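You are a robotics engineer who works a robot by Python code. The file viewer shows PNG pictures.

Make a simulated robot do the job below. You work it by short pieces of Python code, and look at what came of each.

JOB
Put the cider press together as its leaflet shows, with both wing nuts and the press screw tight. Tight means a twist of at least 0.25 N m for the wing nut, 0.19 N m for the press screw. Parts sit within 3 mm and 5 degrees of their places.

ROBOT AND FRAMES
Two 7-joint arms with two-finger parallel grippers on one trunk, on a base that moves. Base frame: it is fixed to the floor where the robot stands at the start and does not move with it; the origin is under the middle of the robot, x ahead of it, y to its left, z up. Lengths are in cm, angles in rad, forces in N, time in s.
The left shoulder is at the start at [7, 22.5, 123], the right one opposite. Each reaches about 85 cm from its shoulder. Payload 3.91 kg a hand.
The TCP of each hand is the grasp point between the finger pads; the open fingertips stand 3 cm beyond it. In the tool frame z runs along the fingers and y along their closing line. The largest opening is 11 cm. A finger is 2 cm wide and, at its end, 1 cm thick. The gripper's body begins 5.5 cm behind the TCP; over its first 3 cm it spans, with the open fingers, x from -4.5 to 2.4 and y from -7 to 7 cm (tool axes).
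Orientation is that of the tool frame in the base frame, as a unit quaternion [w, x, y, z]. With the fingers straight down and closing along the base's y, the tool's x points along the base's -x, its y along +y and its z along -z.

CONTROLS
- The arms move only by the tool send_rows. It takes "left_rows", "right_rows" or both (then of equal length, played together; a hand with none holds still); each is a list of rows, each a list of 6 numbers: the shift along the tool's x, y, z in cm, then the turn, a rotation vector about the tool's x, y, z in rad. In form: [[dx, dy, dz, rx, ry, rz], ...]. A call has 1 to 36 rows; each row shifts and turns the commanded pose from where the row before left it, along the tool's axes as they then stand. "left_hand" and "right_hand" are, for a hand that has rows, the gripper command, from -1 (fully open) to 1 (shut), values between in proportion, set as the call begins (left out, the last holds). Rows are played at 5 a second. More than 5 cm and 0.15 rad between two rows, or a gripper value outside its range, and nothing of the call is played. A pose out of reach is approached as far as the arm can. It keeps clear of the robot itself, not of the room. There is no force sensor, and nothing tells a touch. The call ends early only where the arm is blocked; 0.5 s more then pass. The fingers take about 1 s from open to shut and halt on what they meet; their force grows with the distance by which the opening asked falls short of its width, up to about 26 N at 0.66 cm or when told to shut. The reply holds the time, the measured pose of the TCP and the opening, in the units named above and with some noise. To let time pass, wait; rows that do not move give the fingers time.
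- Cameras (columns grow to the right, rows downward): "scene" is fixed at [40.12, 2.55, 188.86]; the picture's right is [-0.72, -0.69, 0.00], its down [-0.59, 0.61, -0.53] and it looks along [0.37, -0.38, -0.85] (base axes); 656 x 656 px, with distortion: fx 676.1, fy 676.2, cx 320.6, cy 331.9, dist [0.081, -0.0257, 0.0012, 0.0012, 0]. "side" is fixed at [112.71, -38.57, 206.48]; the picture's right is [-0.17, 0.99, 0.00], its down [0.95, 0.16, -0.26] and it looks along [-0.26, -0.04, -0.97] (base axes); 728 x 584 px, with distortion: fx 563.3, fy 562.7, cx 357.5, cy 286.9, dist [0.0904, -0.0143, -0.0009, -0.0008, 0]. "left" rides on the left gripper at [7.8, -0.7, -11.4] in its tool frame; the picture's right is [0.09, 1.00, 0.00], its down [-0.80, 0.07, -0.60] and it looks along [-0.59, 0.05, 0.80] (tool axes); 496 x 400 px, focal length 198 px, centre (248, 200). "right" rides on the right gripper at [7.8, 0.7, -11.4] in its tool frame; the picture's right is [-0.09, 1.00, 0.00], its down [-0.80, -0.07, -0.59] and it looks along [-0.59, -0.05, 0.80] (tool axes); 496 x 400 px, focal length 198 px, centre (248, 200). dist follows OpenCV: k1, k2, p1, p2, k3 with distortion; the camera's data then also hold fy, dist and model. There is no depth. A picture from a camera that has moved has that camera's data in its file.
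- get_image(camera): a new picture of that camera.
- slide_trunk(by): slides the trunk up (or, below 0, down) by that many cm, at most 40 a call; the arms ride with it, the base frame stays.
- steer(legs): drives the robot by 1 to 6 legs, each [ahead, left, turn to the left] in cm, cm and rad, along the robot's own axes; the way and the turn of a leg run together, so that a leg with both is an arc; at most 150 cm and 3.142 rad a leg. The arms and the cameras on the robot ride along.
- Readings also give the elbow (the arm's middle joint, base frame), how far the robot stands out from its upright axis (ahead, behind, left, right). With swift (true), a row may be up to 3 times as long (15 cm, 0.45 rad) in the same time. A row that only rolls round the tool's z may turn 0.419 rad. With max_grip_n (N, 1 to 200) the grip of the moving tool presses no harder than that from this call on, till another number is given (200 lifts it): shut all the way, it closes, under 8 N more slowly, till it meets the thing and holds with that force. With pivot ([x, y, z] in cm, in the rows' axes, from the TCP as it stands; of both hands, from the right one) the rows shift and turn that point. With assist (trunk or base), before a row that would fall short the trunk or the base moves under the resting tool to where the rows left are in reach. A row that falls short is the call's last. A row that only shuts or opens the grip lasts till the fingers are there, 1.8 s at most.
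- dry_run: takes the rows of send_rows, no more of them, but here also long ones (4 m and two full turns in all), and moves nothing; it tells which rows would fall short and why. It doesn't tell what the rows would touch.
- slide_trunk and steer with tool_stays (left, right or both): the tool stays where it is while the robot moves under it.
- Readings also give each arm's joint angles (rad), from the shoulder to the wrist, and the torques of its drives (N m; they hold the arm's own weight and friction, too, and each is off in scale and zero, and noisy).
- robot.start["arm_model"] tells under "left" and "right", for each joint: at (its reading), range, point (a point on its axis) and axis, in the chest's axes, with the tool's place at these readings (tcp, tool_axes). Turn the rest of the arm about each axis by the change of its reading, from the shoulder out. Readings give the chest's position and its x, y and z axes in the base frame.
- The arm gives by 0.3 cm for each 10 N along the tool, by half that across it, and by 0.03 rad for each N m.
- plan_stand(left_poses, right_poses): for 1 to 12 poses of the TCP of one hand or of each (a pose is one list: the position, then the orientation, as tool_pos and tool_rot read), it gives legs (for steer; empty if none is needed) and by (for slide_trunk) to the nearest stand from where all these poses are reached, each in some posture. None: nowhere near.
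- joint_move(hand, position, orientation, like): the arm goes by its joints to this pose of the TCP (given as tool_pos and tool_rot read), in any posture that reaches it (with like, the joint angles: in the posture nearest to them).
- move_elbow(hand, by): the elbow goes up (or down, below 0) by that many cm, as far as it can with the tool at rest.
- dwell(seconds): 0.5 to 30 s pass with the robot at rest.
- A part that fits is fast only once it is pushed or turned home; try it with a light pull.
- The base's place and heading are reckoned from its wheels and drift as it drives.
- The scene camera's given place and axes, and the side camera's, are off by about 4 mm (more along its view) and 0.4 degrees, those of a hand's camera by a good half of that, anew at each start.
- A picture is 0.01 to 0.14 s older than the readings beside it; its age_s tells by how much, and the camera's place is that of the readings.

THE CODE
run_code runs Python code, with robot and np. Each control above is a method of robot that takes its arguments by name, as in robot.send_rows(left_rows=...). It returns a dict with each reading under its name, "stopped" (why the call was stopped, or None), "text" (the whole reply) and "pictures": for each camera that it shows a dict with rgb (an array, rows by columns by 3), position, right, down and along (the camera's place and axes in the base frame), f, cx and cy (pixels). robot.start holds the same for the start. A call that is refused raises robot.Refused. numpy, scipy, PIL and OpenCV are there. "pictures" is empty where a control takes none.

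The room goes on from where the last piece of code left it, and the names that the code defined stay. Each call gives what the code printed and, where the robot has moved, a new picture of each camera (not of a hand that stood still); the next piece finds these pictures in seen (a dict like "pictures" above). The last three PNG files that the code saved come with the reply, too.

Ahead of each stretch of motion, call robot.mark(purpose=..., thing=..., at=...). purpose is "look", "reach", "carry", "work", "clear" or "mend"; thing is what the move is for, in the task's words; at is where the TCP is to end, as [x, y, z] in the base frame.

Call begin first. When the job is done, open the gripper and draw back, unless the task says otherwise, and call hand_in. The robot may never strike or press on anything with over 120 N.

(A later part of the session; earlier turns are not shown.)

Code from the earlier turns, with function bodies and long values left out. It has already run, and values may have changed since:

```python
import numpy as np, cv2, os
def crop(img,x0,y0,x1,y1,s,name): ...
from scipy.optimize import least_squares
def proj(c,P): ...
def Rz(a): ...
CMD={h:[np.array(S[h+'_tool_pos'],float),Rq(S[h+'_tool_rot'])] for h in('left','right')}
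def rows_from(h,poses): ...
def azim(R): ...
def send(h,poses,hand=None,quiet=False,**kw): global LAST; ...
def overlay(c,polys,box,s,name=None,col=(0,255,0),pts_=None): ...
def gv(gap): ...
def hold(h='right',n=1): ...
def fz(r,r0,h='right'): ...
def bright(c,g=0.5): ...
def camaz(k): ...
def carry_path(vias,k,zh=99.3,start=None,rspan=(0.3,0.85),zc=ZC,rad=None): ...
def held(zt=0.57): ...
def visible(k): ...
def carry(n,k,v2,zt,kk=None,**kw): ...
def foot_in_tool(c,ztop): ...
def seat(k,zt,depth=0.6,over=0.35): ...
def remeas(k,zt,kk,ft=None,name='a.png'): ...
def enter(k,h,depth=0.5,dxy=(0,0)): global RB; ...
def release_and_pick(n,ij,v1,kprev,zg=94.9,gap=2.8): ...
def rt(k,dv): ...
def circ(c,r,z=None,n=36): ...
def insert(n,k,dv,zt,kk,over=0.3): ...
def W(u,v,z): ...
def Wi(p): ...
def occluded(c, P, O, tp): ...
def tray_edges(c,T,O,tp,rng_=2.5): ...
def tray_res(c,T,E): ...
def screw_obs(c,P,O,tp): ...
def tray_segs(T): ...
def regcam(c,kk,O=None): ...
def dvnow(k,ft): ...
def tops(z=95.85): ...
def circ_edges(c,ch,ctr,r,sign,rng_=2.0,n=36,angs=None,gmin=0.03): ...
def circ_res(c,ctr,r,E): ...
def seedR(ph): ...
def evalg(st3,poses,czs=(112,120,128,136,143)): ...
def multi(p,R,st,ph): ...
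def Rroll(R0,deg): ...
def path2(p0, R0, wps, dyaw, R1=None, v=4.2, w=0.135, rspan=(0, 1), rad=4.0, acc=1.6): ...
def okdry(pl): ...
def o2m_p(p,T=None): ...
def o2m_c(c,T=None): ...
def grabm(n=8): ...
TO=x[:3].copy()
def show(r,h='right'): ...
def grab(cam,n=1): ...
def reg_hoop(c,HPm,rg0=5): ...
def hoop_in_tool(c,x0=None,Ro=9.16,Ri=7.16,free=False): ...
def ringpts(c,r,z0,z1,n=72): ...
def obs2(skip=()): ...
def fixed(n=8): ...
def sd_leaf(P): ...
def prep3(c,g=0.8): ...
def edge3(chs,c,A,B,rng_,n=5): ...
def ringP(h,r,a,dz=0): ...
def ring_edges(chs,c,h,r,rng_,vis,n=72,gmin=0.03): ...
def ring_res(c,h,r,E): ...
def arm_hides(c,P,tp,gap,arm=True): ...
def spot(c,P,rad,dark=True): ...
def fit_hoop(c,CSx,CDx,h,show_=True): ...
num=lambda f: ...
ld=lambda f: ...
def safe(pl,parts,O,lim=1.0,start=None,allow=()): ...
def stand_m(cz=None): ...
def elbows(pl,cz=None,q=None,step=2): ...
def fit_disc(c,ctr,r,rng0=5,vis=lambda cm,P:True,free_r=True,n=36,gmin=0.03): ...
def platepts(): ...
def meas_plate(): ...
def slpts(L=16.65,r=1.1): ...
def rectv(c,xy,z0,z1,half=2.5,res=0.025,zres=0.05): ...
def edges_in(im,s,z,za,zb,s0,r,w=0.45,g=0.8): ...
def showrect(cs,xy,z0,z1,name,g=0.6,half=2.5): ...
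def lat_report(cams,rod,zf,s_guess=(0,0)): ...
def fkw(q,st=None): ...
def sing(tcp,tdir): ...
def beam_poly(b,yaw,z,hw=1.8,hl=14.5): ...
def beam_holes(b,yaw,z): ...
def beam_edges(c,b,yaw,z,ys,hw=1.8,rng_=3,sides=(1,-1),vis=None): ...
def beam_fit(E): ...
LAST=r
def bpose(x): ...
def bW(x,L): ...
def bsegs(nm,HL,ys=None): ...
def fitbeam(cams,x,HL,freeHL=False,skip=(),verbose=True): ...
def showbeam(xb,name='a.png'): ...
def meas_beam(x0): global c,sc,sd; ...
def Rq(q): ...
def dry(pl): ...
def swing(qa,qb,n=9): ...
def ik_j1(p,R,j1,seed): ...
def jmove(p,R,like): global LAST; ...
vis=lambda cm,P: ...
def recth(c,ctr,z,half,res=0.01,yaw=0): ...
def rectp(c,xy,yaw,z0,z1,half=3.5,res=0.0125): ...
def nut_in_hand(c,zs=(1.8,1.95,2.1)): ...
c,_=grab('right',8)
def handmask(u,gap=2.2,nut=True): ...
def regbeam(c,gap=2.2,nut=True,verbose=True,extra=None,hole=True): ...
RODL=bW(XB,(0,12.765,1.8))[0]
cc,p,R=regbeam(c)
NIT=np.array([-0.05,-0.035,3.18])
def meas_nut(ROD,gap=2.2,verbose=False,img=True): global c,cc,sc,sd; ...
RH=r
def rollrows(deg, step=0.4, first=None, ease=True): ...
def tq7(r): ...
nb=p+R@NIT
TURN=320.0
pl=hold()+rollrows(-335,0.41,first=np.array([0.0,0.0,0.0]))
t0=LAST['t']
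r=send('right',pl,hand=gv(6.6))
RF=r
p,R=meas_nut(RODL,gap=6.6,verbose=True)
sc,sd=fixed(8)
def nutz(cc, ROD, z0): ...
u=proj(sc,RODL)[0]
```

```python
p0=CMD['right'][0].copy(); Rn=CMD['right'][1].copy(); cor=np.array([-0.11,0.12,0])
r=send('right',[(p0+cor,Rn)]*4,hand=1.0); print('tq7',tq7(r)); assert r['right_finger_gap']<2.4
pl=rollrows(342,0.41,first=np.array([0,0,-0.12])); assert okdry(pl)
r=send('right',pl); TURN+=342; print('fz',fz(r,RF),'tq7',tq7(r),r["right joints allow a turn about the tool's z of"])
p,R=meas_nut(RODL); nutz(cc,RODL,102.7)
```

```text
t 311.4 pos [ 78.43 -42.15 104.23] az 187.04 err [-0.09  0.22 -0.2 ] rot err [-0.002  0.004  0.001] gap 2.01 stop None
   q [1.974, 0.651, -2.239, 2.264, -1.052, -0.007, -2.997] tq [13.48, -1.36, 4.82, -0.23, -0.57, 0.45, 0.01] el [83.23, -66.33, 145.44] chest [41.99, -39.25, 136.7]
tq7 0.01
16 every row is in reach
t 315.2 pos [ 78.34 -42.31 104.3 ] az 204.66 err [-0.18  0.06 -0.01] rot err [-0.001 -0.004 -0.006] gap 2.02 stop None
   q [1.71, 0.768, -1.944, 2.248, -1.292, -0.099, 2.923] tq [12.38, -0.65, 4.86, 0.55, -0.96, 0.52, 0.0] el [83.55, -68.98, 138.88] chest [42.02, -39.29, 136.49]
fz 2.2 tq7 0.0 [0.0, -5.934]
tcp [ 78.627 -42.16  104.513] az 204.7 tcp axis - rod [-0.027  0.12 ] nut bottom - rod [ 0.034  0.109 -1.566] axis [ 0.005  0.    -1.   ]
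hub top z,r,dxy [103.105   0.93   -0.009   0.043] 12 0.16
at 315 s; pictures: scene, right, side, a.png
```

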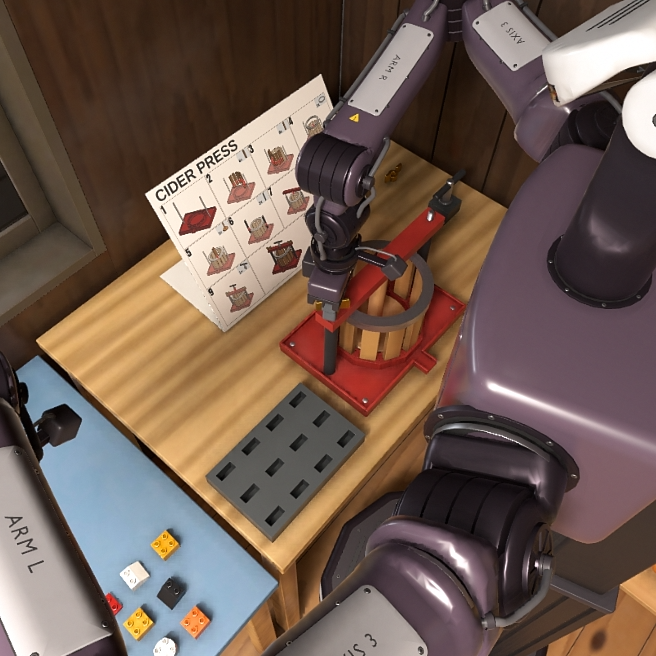

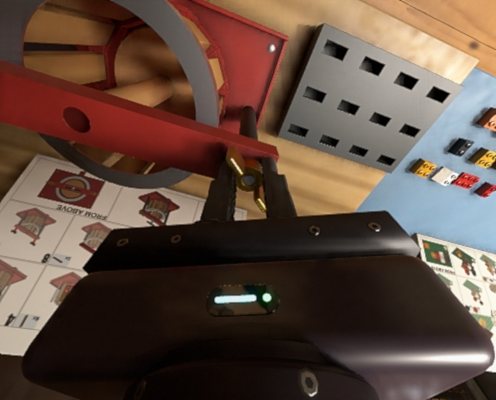

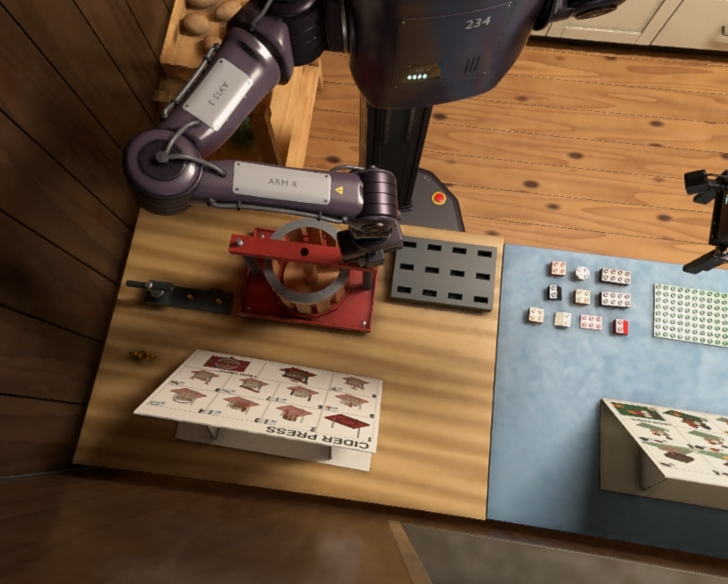

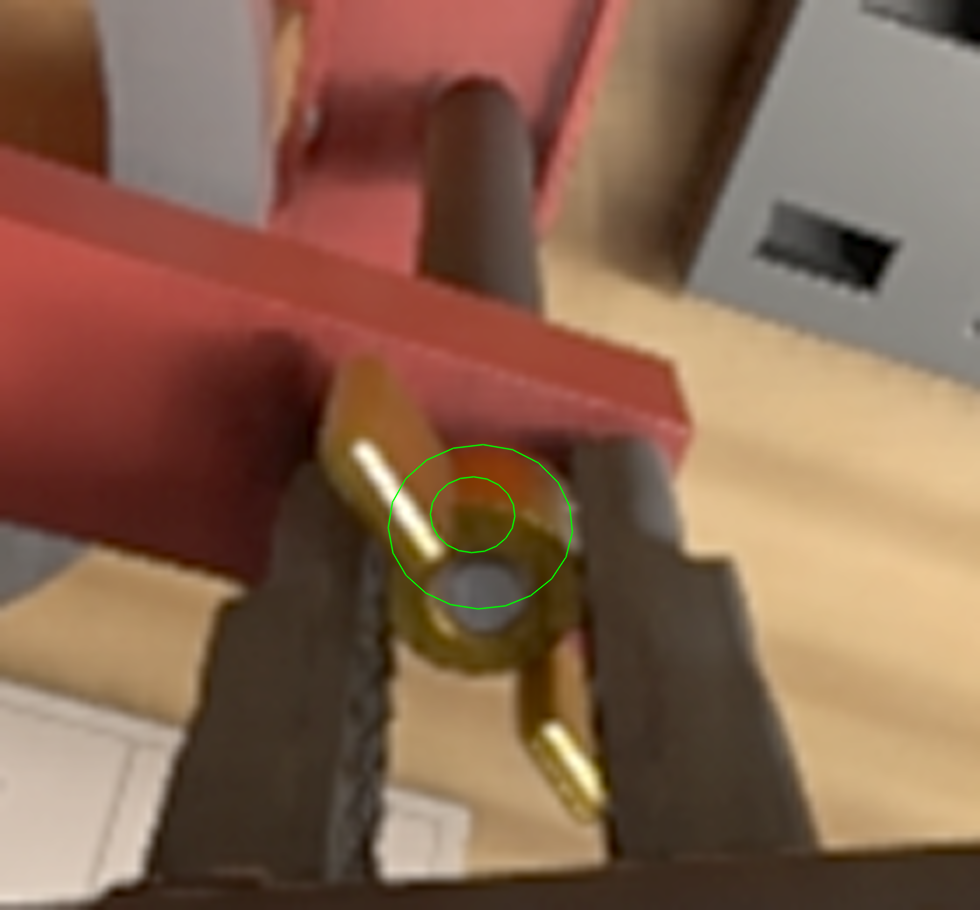

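```python
pl=hold()+rollrows(-342,0.41,first=np.array([0.0,0.0,0.0]))
assert okdry(pl)
r=send('right',pl,hand=gv(6.6)); print('tq7',tq7(r),r["right joints allow a turn about the tool's z of"]); RF=r
p,R=meas_nut(RODL,gap=6.6)
sc,sd=fixed(8); nutz(cc,RODL,102.7)
def nutpics(ROD,zt=102.95):
    u=proj(cc,np.r_[ROD[:2],102.3])[0]
    overlay(bright(cc,0.7),[circ(ROD,1.08,101.1,24),circ(ROD,1.08,zt,24),circ(ROD,0.45,102.9,24)],(u[0]-40,u[1]-45,u[0]+40,u[1]+45),11,'a.png')
    u=proj(sc,ROD)[0]; overlay(bright(sc,0.7),[circ(ROD,1.08,101.1,24),circ(ROD,1.08,zt,24)],(u[0]-25,u[1]-20,u[0]+30,u[1]+30),17,'b.png')
nutpics(RODL)
```

```text
17 every row is in reach
t 319.6 pos [ 78.42 -42.3  104.31] az 187.04 err [-0.1   0.07  0.  ] rot err [-0.002 -0.     0.001] gap 6.58 stop None
   q [1.948, 0.67, -2.215, 2.265, -1.077, -0.021, -3.007] tq [13.75, -0.71, 5.41, -0.66, -0.06, 0.32, -0.05] el [83.45, -66.89, 144.29] chest [42.02, -39.34, 136.54]
tq7 -0.05 [6.109, 0.0]
tcp [ 78.666 -42.383 104.364] az 187.3 tcp axis - rod [ 0.002 -0.112] nut bottom - rod [ 0.056 -0.141 -1.716] axis [ 0.002 -0.003 -1.   ]
hub top z,r,dxy [102.647   1.118  -0.002   0.045] 18 0.26
at 320 s; pictures: scene, right, side, a.png, b.png
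```

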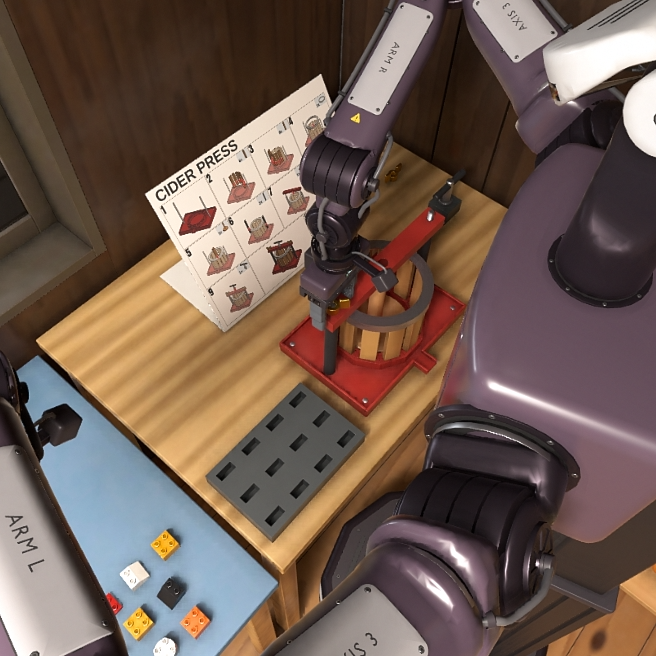

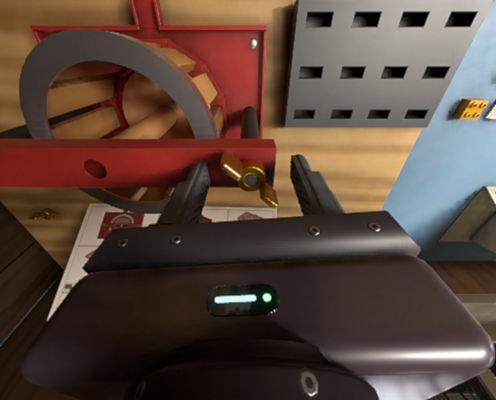

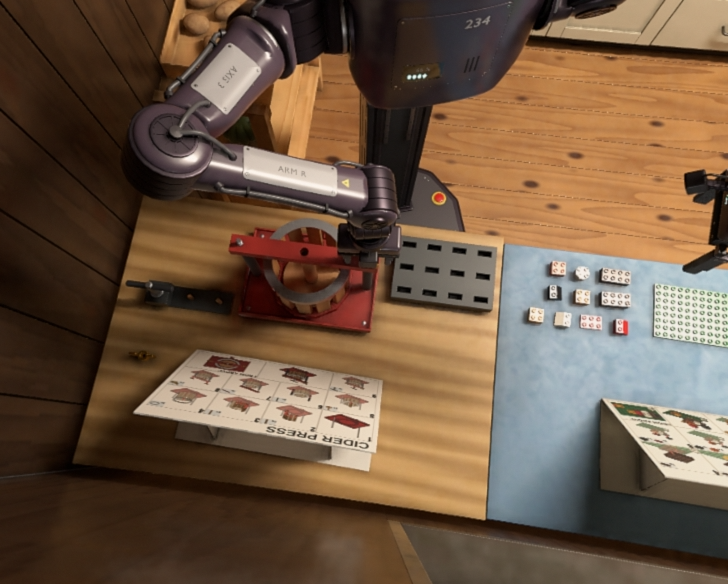

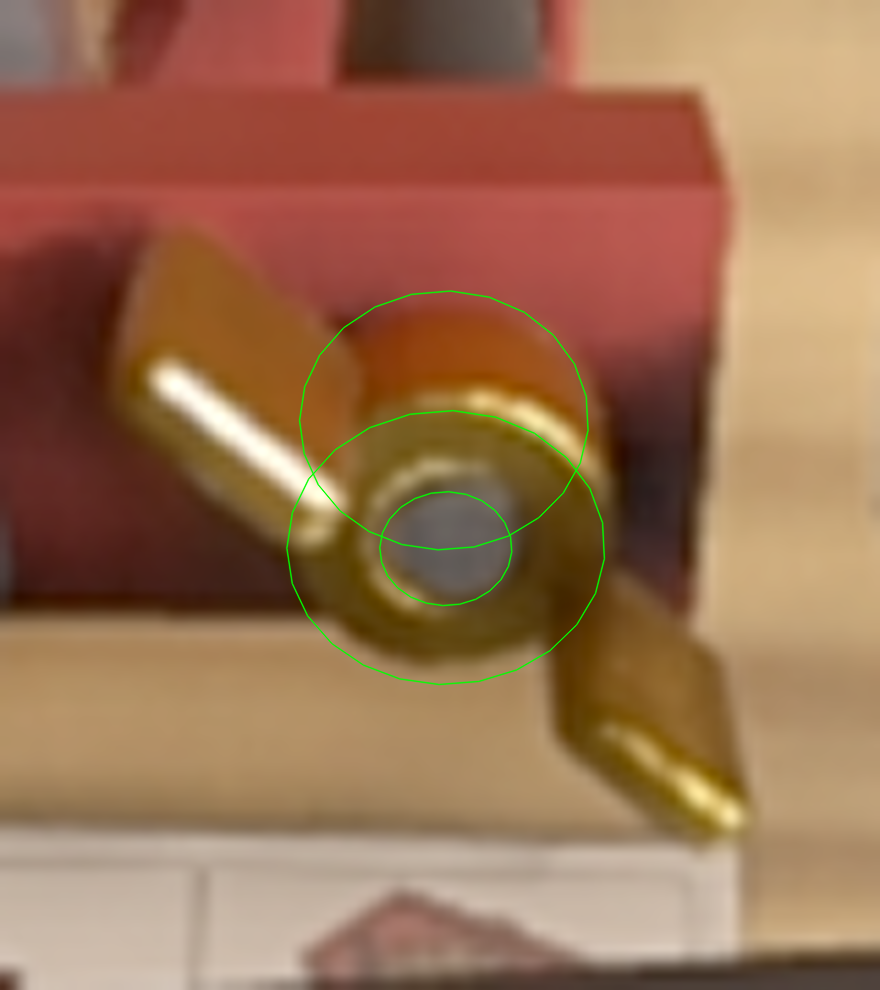

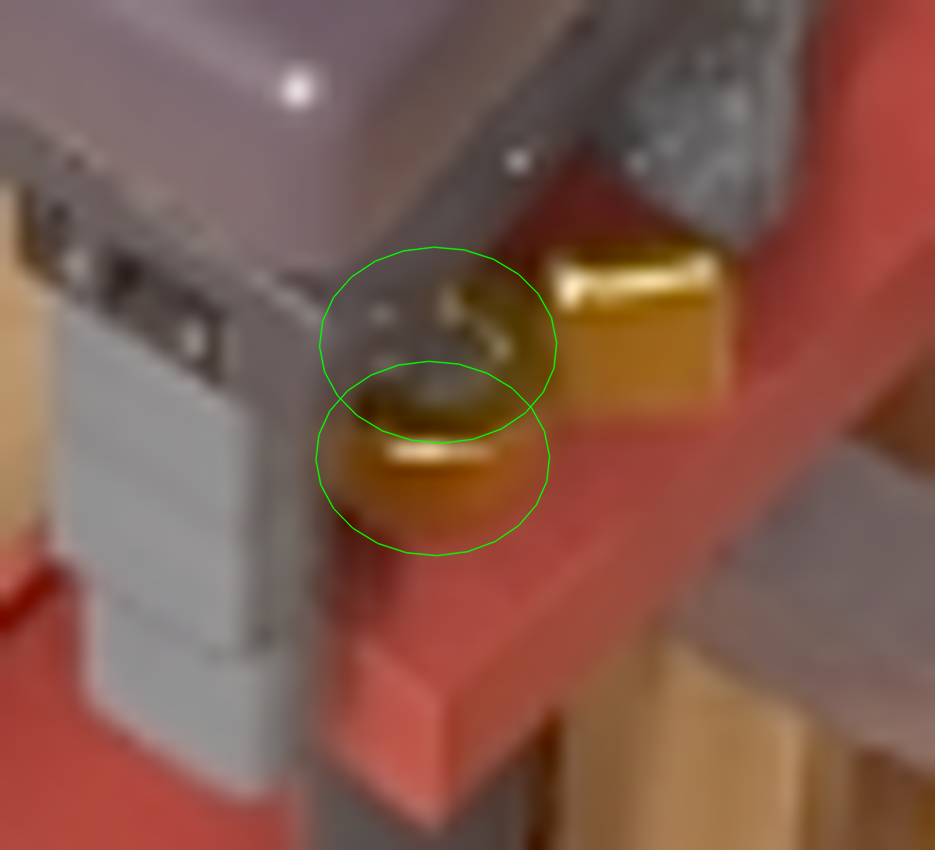

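```python
p0=CMD['right'][0].copy(); Rn=CMD['right'][1].copy(); cor=np.array([0.0,0.07,0.18])
r=send('right',[(p0+cor,Rn)]*4,hand=1.0); print('tq7',tq7(r)); assert r['right_finger_gap']<2.6
c,_=grab('right',3); crop(bright(c,0.7)['rgb'],200,125,300,225,8,'b.png')
pl=rollrows(270,0.41,first=np.array([0,0,-0.12])); assert okdry(pl)
r=send('right',pl); TURN+=270; print('fz',fz(r,RF),'tq7',tq7(r),r["right joints allow a turn about the tool's z of"])
c,_=grab('right',3); crop(bright(c,0.7)['rgb'],200,125,300,225,8,'a.png')
```

```text
t 321.0 pos [ 78.46 -42.33 104.58] az 187.04 err [-0.06 -0.03  0.09] rot err [-0.002  0.002  0.001] gap 2.07 stop None
   q [1.963, 0.661, -2.225, 2.267, -1.068, -0.01, -3.0] tq [13.63, -1.34, 5.11, -0.42, -0.83, 0.29, -0.01] el [83.52, -66.75, 144.69] chest [42.03, -39.18, 136.54]
tq7 -0.01
13 every row is in reach
t 324.1 pos [ 78.45 -42.39 104.53] az 276.77 err [-0.07 -0.09  0.16] rot err [-0.006 -0.    -0.004] gap 2.07 stop None
   q [1.758, 0.744, -2.007, 2.243, -1.246, -0.084, 1.672] tq [13.78, -1.12, 6.35, -0.57, -0.09, 0.1, -0.03] el [83.69, -68.58, 140.52] chest [42.01, -39.33, 136.72]
fz -2.0 tq7 -0.03 [1.396, -4.712]
at 324 s; pictures: scene, right, side, b.png, a.png
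```

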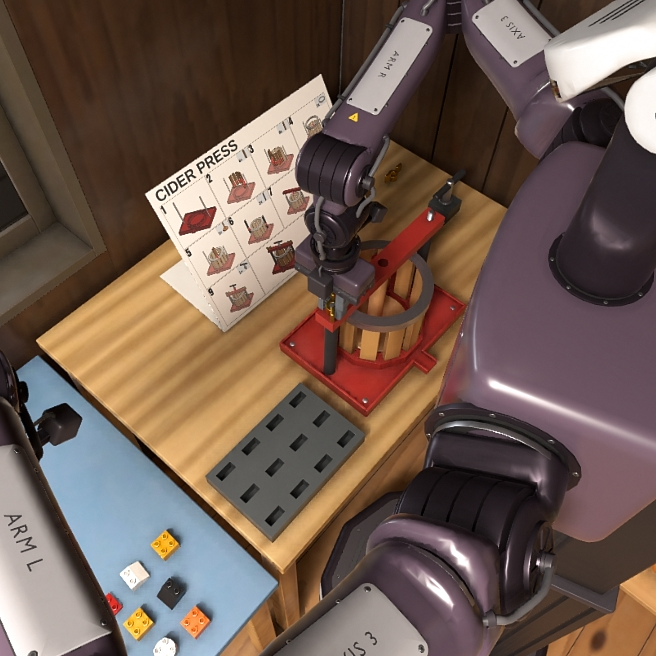

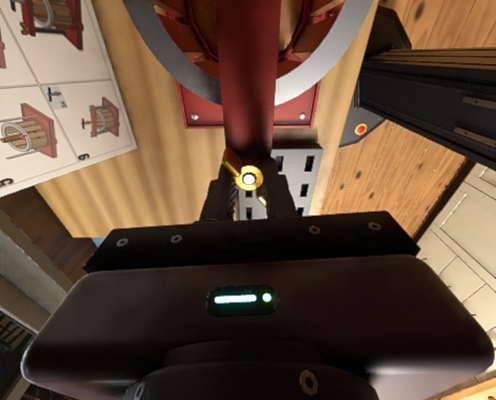

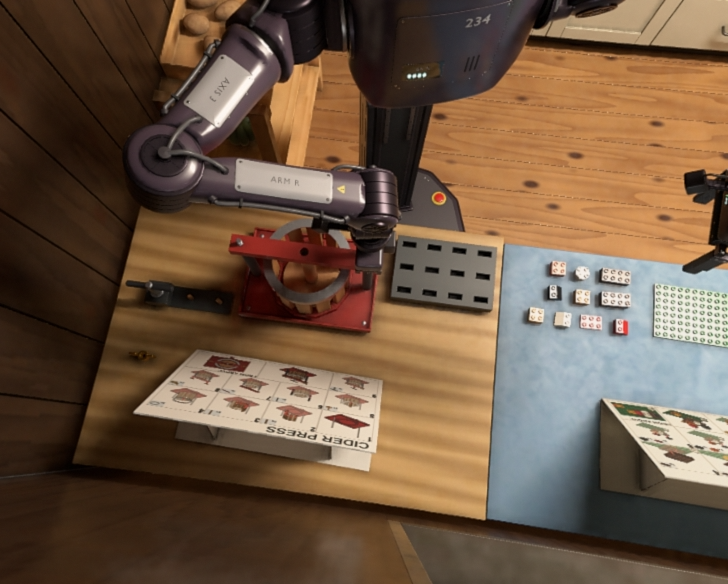

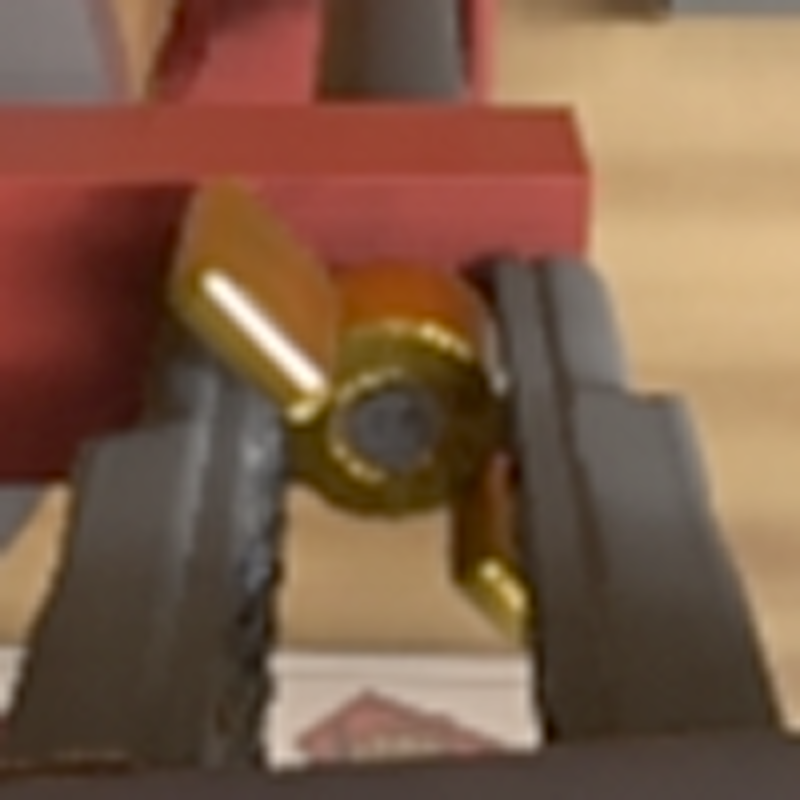

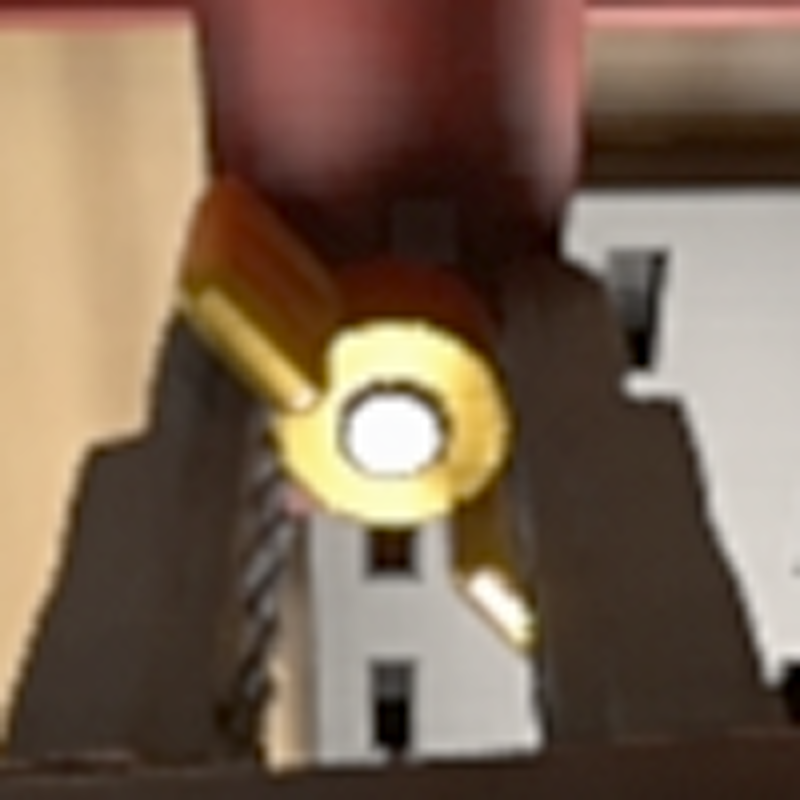

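```python
TURN+=9
for k in range(2):
    r=send('right',rollrows(36,0.32,ease=False),quiet=True); TURN+=36; print(TURN,'tq7',tq7(r),'az',azim(Rz(TO[2])@Rq(r['right_tool_rot'])),azim(CMD['right'][1]),'gap',r['right_finger_gap'],r["right joints allow a turn about the tool's z of"])
    if tq7(r)>0.12: break
p,R=meas_nut(RODL)
```

```text
977.0 tq7 -0.12 az 240.81277409141444 241.0000000000001 gap 2.07 [0.698, -5.411]
1013.0 tq7 -0.11 az 204.65709638771975 205.0000000000001 gap 2.07 [0.0, -5.934]
tcp [ 78.659 -42.157 104.54 ] az 204.8 tcp axis - rod [-0.021  0.118] nut bottom - rod [ 0.038  0.107 -1.541] axis [-0.003 -0.001 -1.   ]
at 326 s; pictures: scene, right, side, a.png
```

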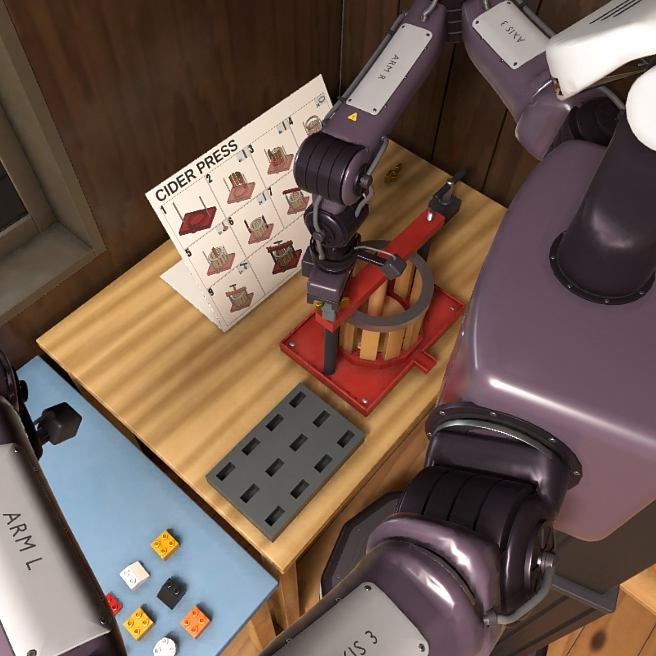

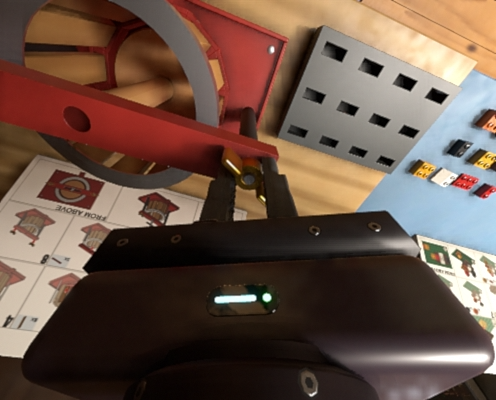

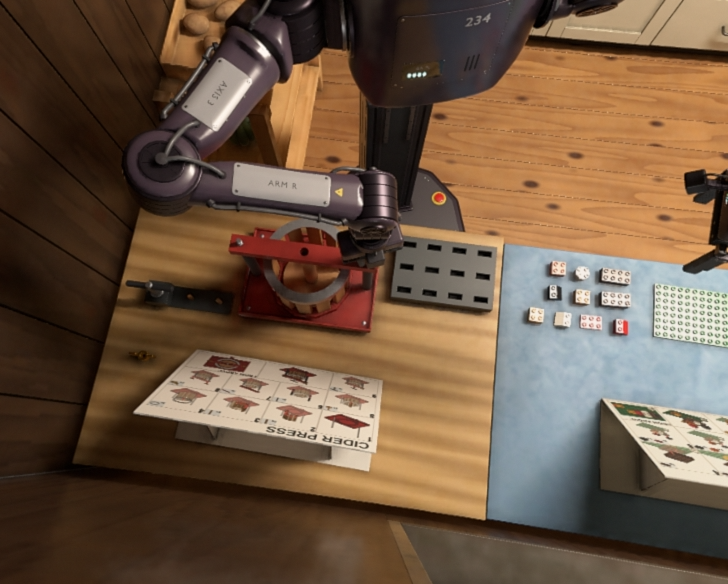

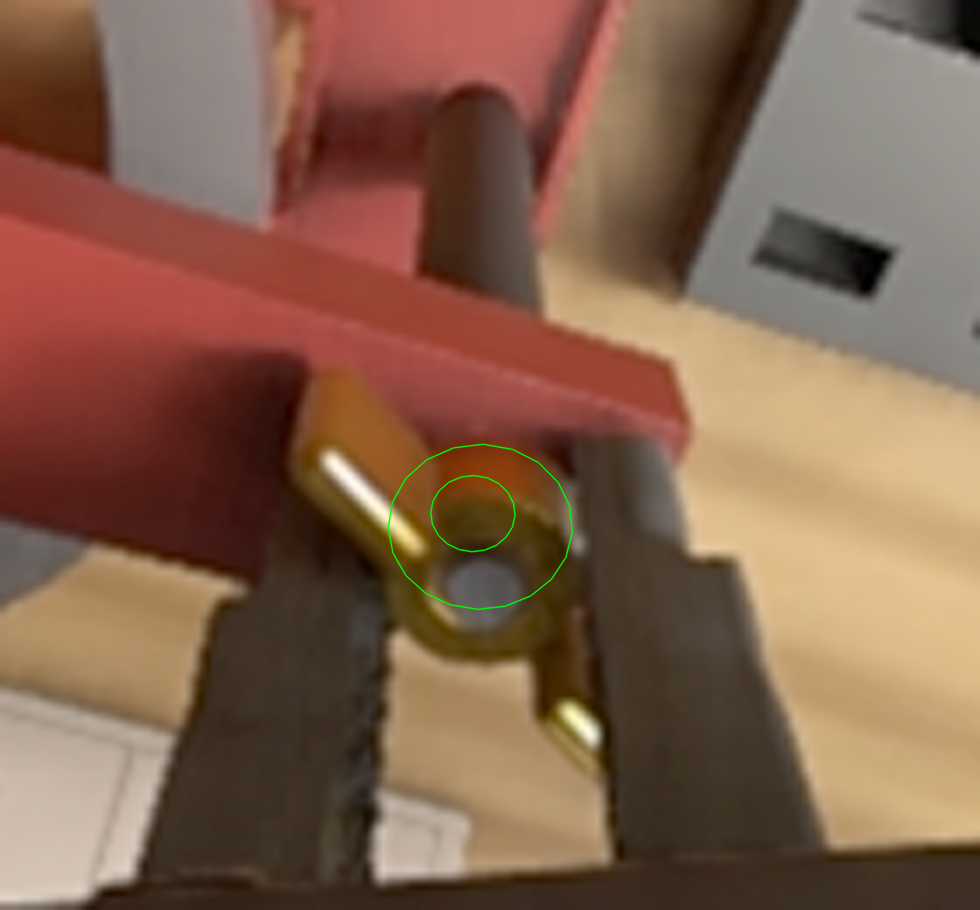

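```python
pl=hold()+rollrows(-226,0.41,first=np.array([0.0,0.0,0.0]))
assert okdry(pl)
r=send('right',pl,hand=gv(6.6)); print('tq7',tq7(r),r["right joints allow a turn about the tool's z of"]); RF=r
p,R=meas_nut(RODL,gap=6.6,verbose=True)
sc,sd=fixed(8); nutz(cc,RODL,102.45); nutpics(RODL,102.4)
```

```text
12 every row is in reach
t 329.1 pos [ 78.43 -42.39 104.52] az 71.24 err [-0.09 -0.09  0.15] rot err [-0.004  0.005  0.004] gap 6.59 stop None
   q [1.948, 0.663, -2.215, 2.26, -1.075, -0.014, -0.984] tq [14.14, -0.7, 5.94, -0.2, -0.07, 0.34, -0.08] el [83.22, -66.8, 144.64] chest [42.1, -39.27, 136.68]
tq7 -0.08 [4.014, -2.094]
{'B1': (3, -0.1), 'T1': (3, 0.4), 'EB1': (3, 0.1), 'hoop': (2, 0.22)} screws 2 d [-0.012 -0.046  0.108  0.002  0.001  0.   ]
tcp [ 78.633 -42.339 104.544] az 71.3 tcp axis - rod [-0.058 -0.065] nut bottom - rod [-0.108 -0.101 -1.536] axis [-0.007 -0.001 -1.   ]
hub top z,r,dxy [102.786   1.078   0.002  -0.001] 16 0.04
at 329 s; pictures: scene, right, side, a.png, b.png
```

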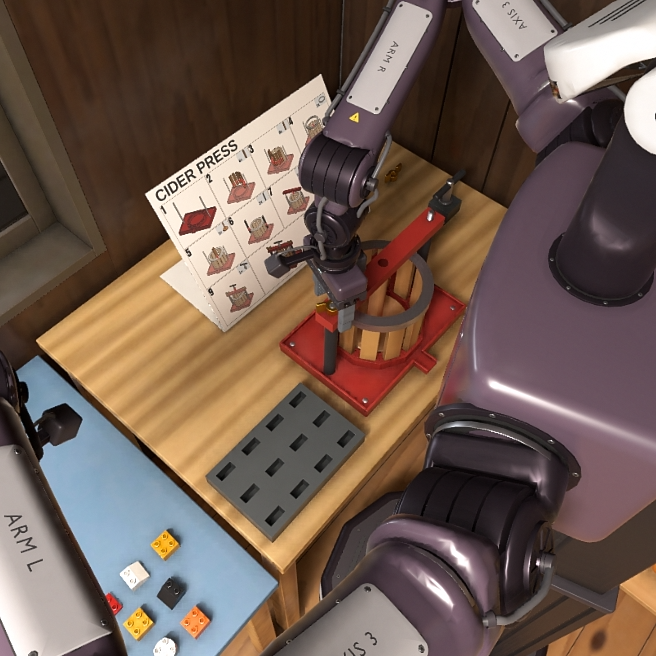

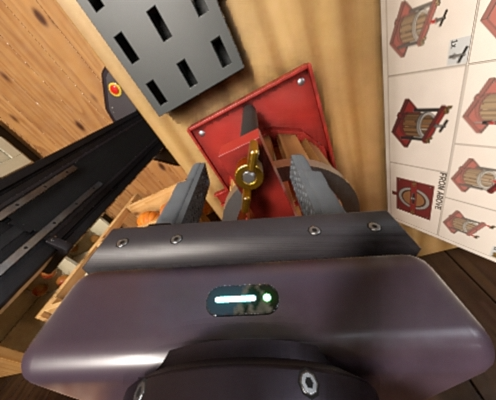

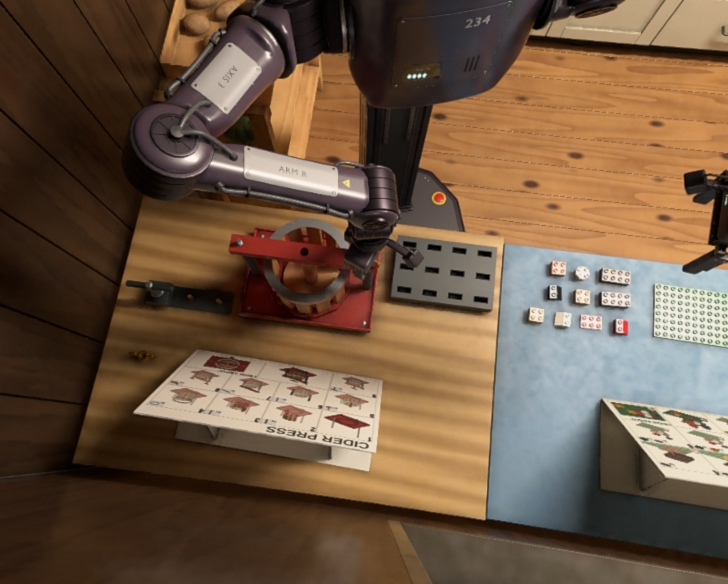

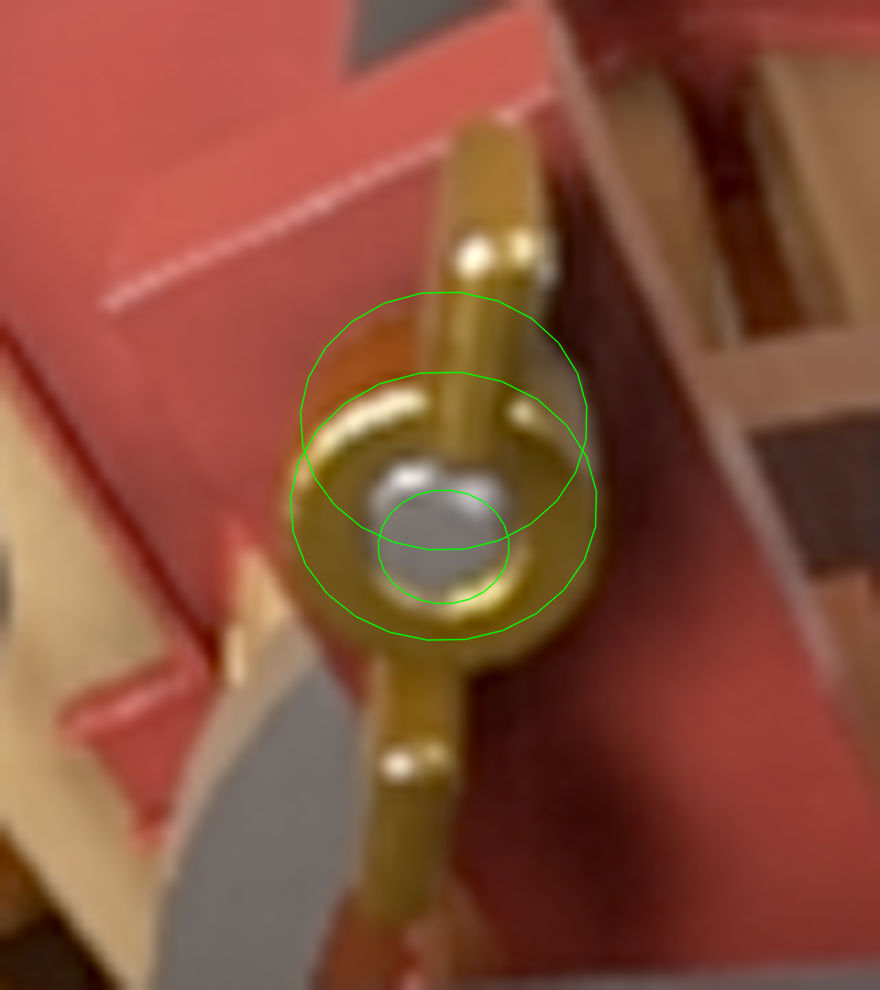

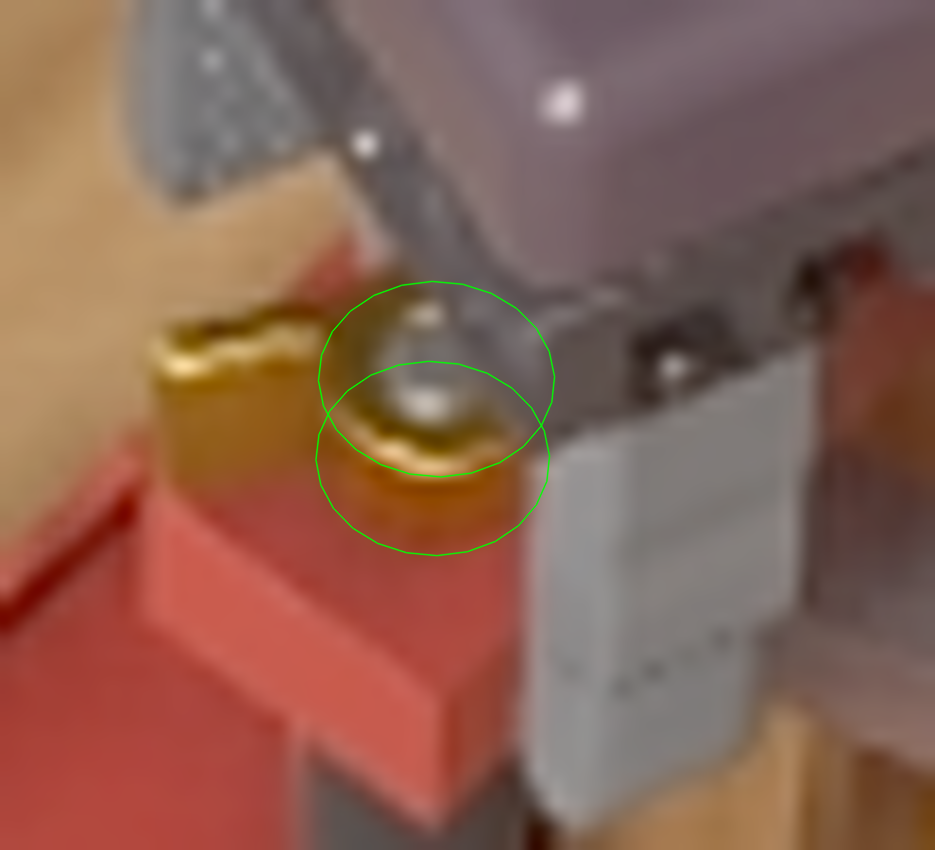

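```python
p0=CMD['right'][0].copy(); Rn=CMD['right'][1].copy(); cor=np.array([0.03,0.03,-0.1])
r=send('right',[(p0+cor,Rn)]*4,hand=1.0); print('tq7',tq7(r)); assert r['right_finger_gap']<2.4
c,_=grab('right',3); crop(bright(c,0.7)['rgb'],200,125,300,225,8,'b.png')
for st_ in (60,36,32,32,32,32):
    r=send('right',rollrows(st_,0.32,ease=False),quiet=True); TURN+=st_; print(TURN,'tq7',tq7(r),'az',round(azim(Rz(TO[2])@Rq(r['right_tool_rot']))-azim(CMD['right'][1]),2),'gap',r['right_finger_gap'],r["right joints allow a turn about the tool's z of"],r['right_joint torques'])
    if tq7(r)>0.06: break
c,_=grab('right',3); crop(bright(c,0.7)['rgb'],200,125,300,225,8,'a.png')
```

```text
t 330.4 pos [ 78.46 -42.23 104.32] az 70.76 err [-0.09  0.04  0.05] rot err [ 0.004  0.001 -0.004] gap 2.06 stop None
   q [1.944, 0.668, -2.215, 2.262, -1.073, -0.024, -0.979] tq [13.57, -1.38, 5.5, -1.24, -0.13, -0.09, 0.05] el [83.55, -66.79, 144.67] chest [41.88, -39.26, 136.63]
tq7 0.05
1073.0 tq7 -0.02 az -0.27 gap 2.05 [2.967, -3.142] [13.25, -0.19, 5.18, -0.33, -0.7, 0.18, -0.02]
1109.0 tq7 0.03 az 0.13 gap 2.05 [2.269, -3.665] [14.56, 0.16, 5.38, -1.45, -0.91, -0.2, 0.03]
1141.0 tq7 0.0 az 0.01 gap 2.05 [1.745, -4.363] [15.91, 0.08, 6.78, -0.33, -0.68, 0.13, 0.0]
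1173.0 tq7 -0.01 az 0.1 gap 2.05 [1.222, -4.887] [13.54, -0.06, 6.19, 0.26, -0.84, 0.19, -0.01]
1205.0 tq7 0.02 az 0.22 gap 2.05 [0.698, -5.411] [14.82, 0.32, 6.77, 0.25, -0.85, 0.3, 0.02]
1237.0 tq7 0.0 az -0.09 gap 2.05 [0.175, -5.934] [15.94, -0.02, 8.27, -0.32, -0.08, 0.17, 0.0]
at 336 s; pictures: scene, right, side, b.png, a.png
```

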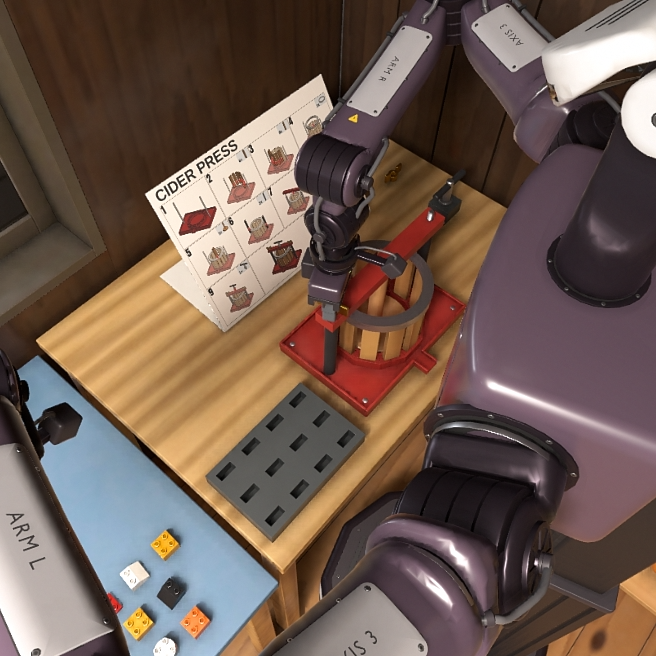

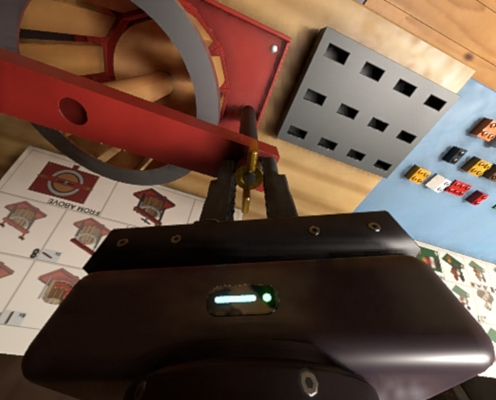

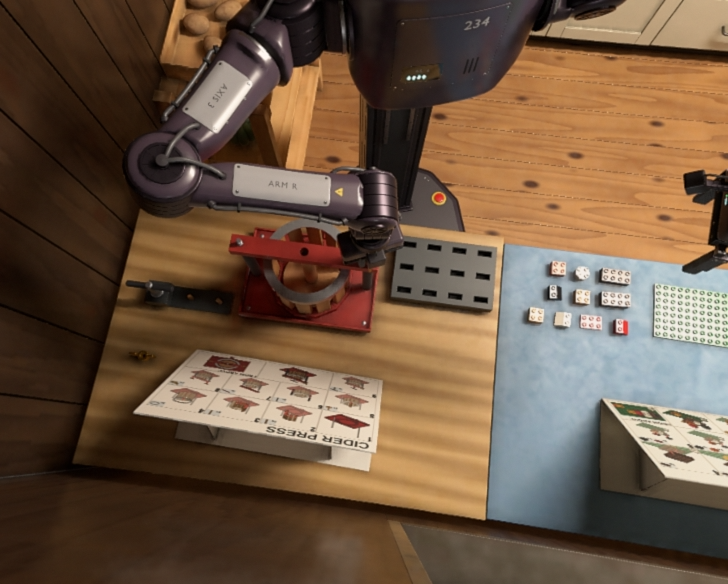

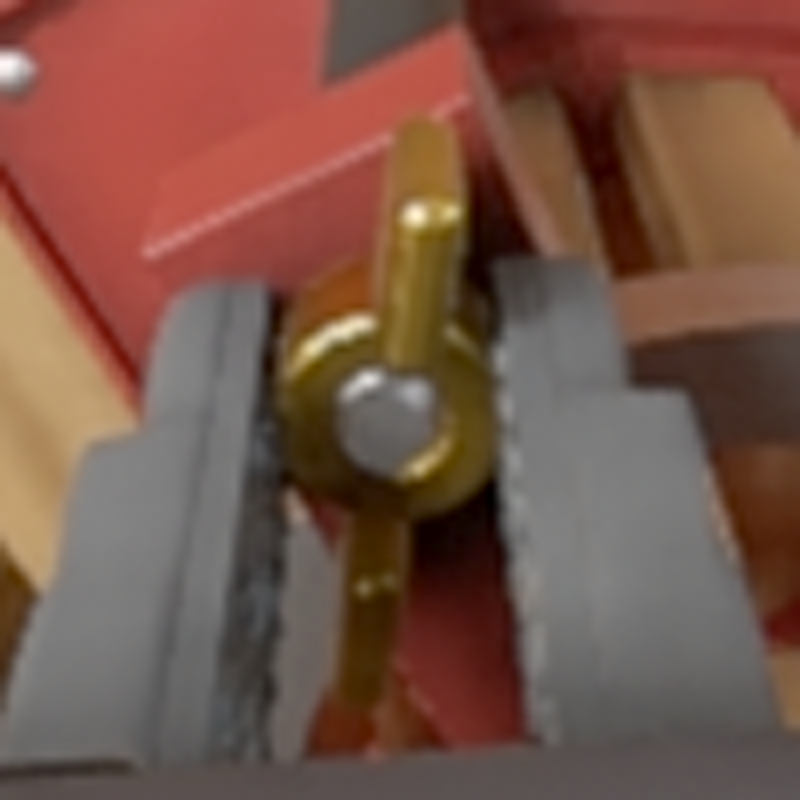

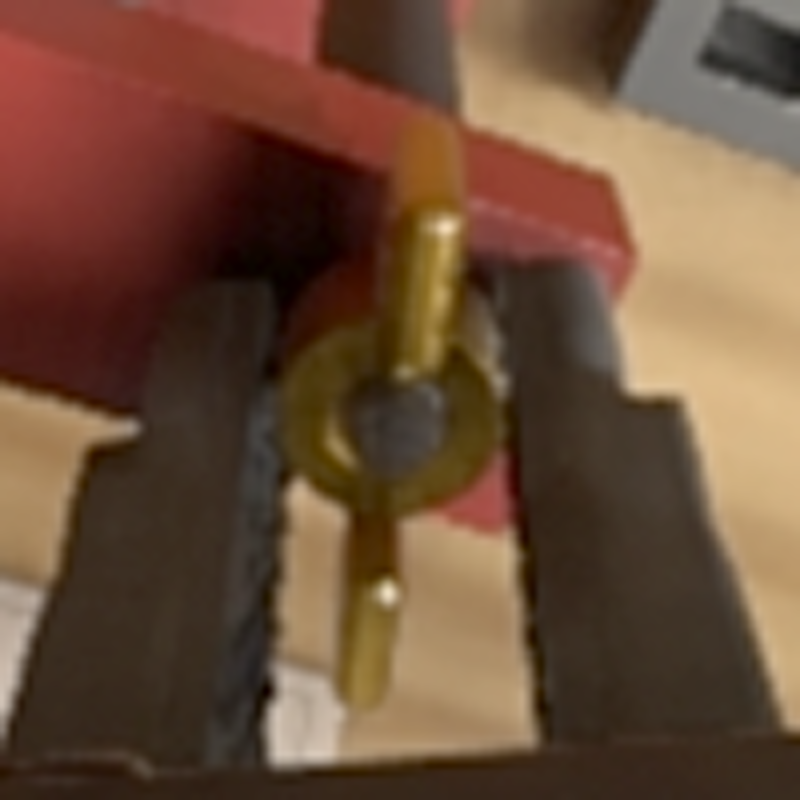

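```python
pl=hold()+rollrows(-338,0.41,first=np.array([0.0,0.0,0.08]))
assert okdry(pl)
r=send('right',pl,hand=gv(6.6)); print('tq7',tq7(r),r["right joints allow a turn about the tool's z of"]); RF=r
p,R=meas_nut(RODL,gap=6.6,verbose=True)
sc,sd=fixed(8); nutz(cc,RODL,102.35); nutpics(RODL,102.4)
```

```text
17 every row is in reach
t 340.5 pos [ 78.56 -42.18 104.43] az 185.32 err [0.01 0.09 0.08] rot err [-0.004  0.002  0.006] gap 6.63 stop None
   q [1.995, 0.634, -2.264, 2.264, -1.031, 0.002, -2.96] tq [14.03, -0.58, 5.63, -0.56, -0.15, 0.33, -0.05] el [83.44, -66.35, 145.87] chest [41.92, -39.21, 136.79]
tq7 -0.05 [5.934, 0.0]
{'T1': (17, 0.2), 'B-1': (23, -0.3), 'T-1': (21, 0.15), 'E1': (8, 0.08), 'H': (20, -0.18), 'hoop': (17, -0.1)} screws 1 d [ 0.1   -0.021  0.001  0.002  0.002  0.002]
tcp [ 78.705 -42.243 104.571] az 185.5 tcp axis - rod [0.038 0.023] nut bottom - rod [ 0.091 -0.008 -1.508] axis [ 0.001 -0.005 -1.   ]
hub top z,r,dxy [102.423   1.131  -0.      0.036] 19 0.24
at 340 s; pictures: scene, right, side, a.png, b.png
```

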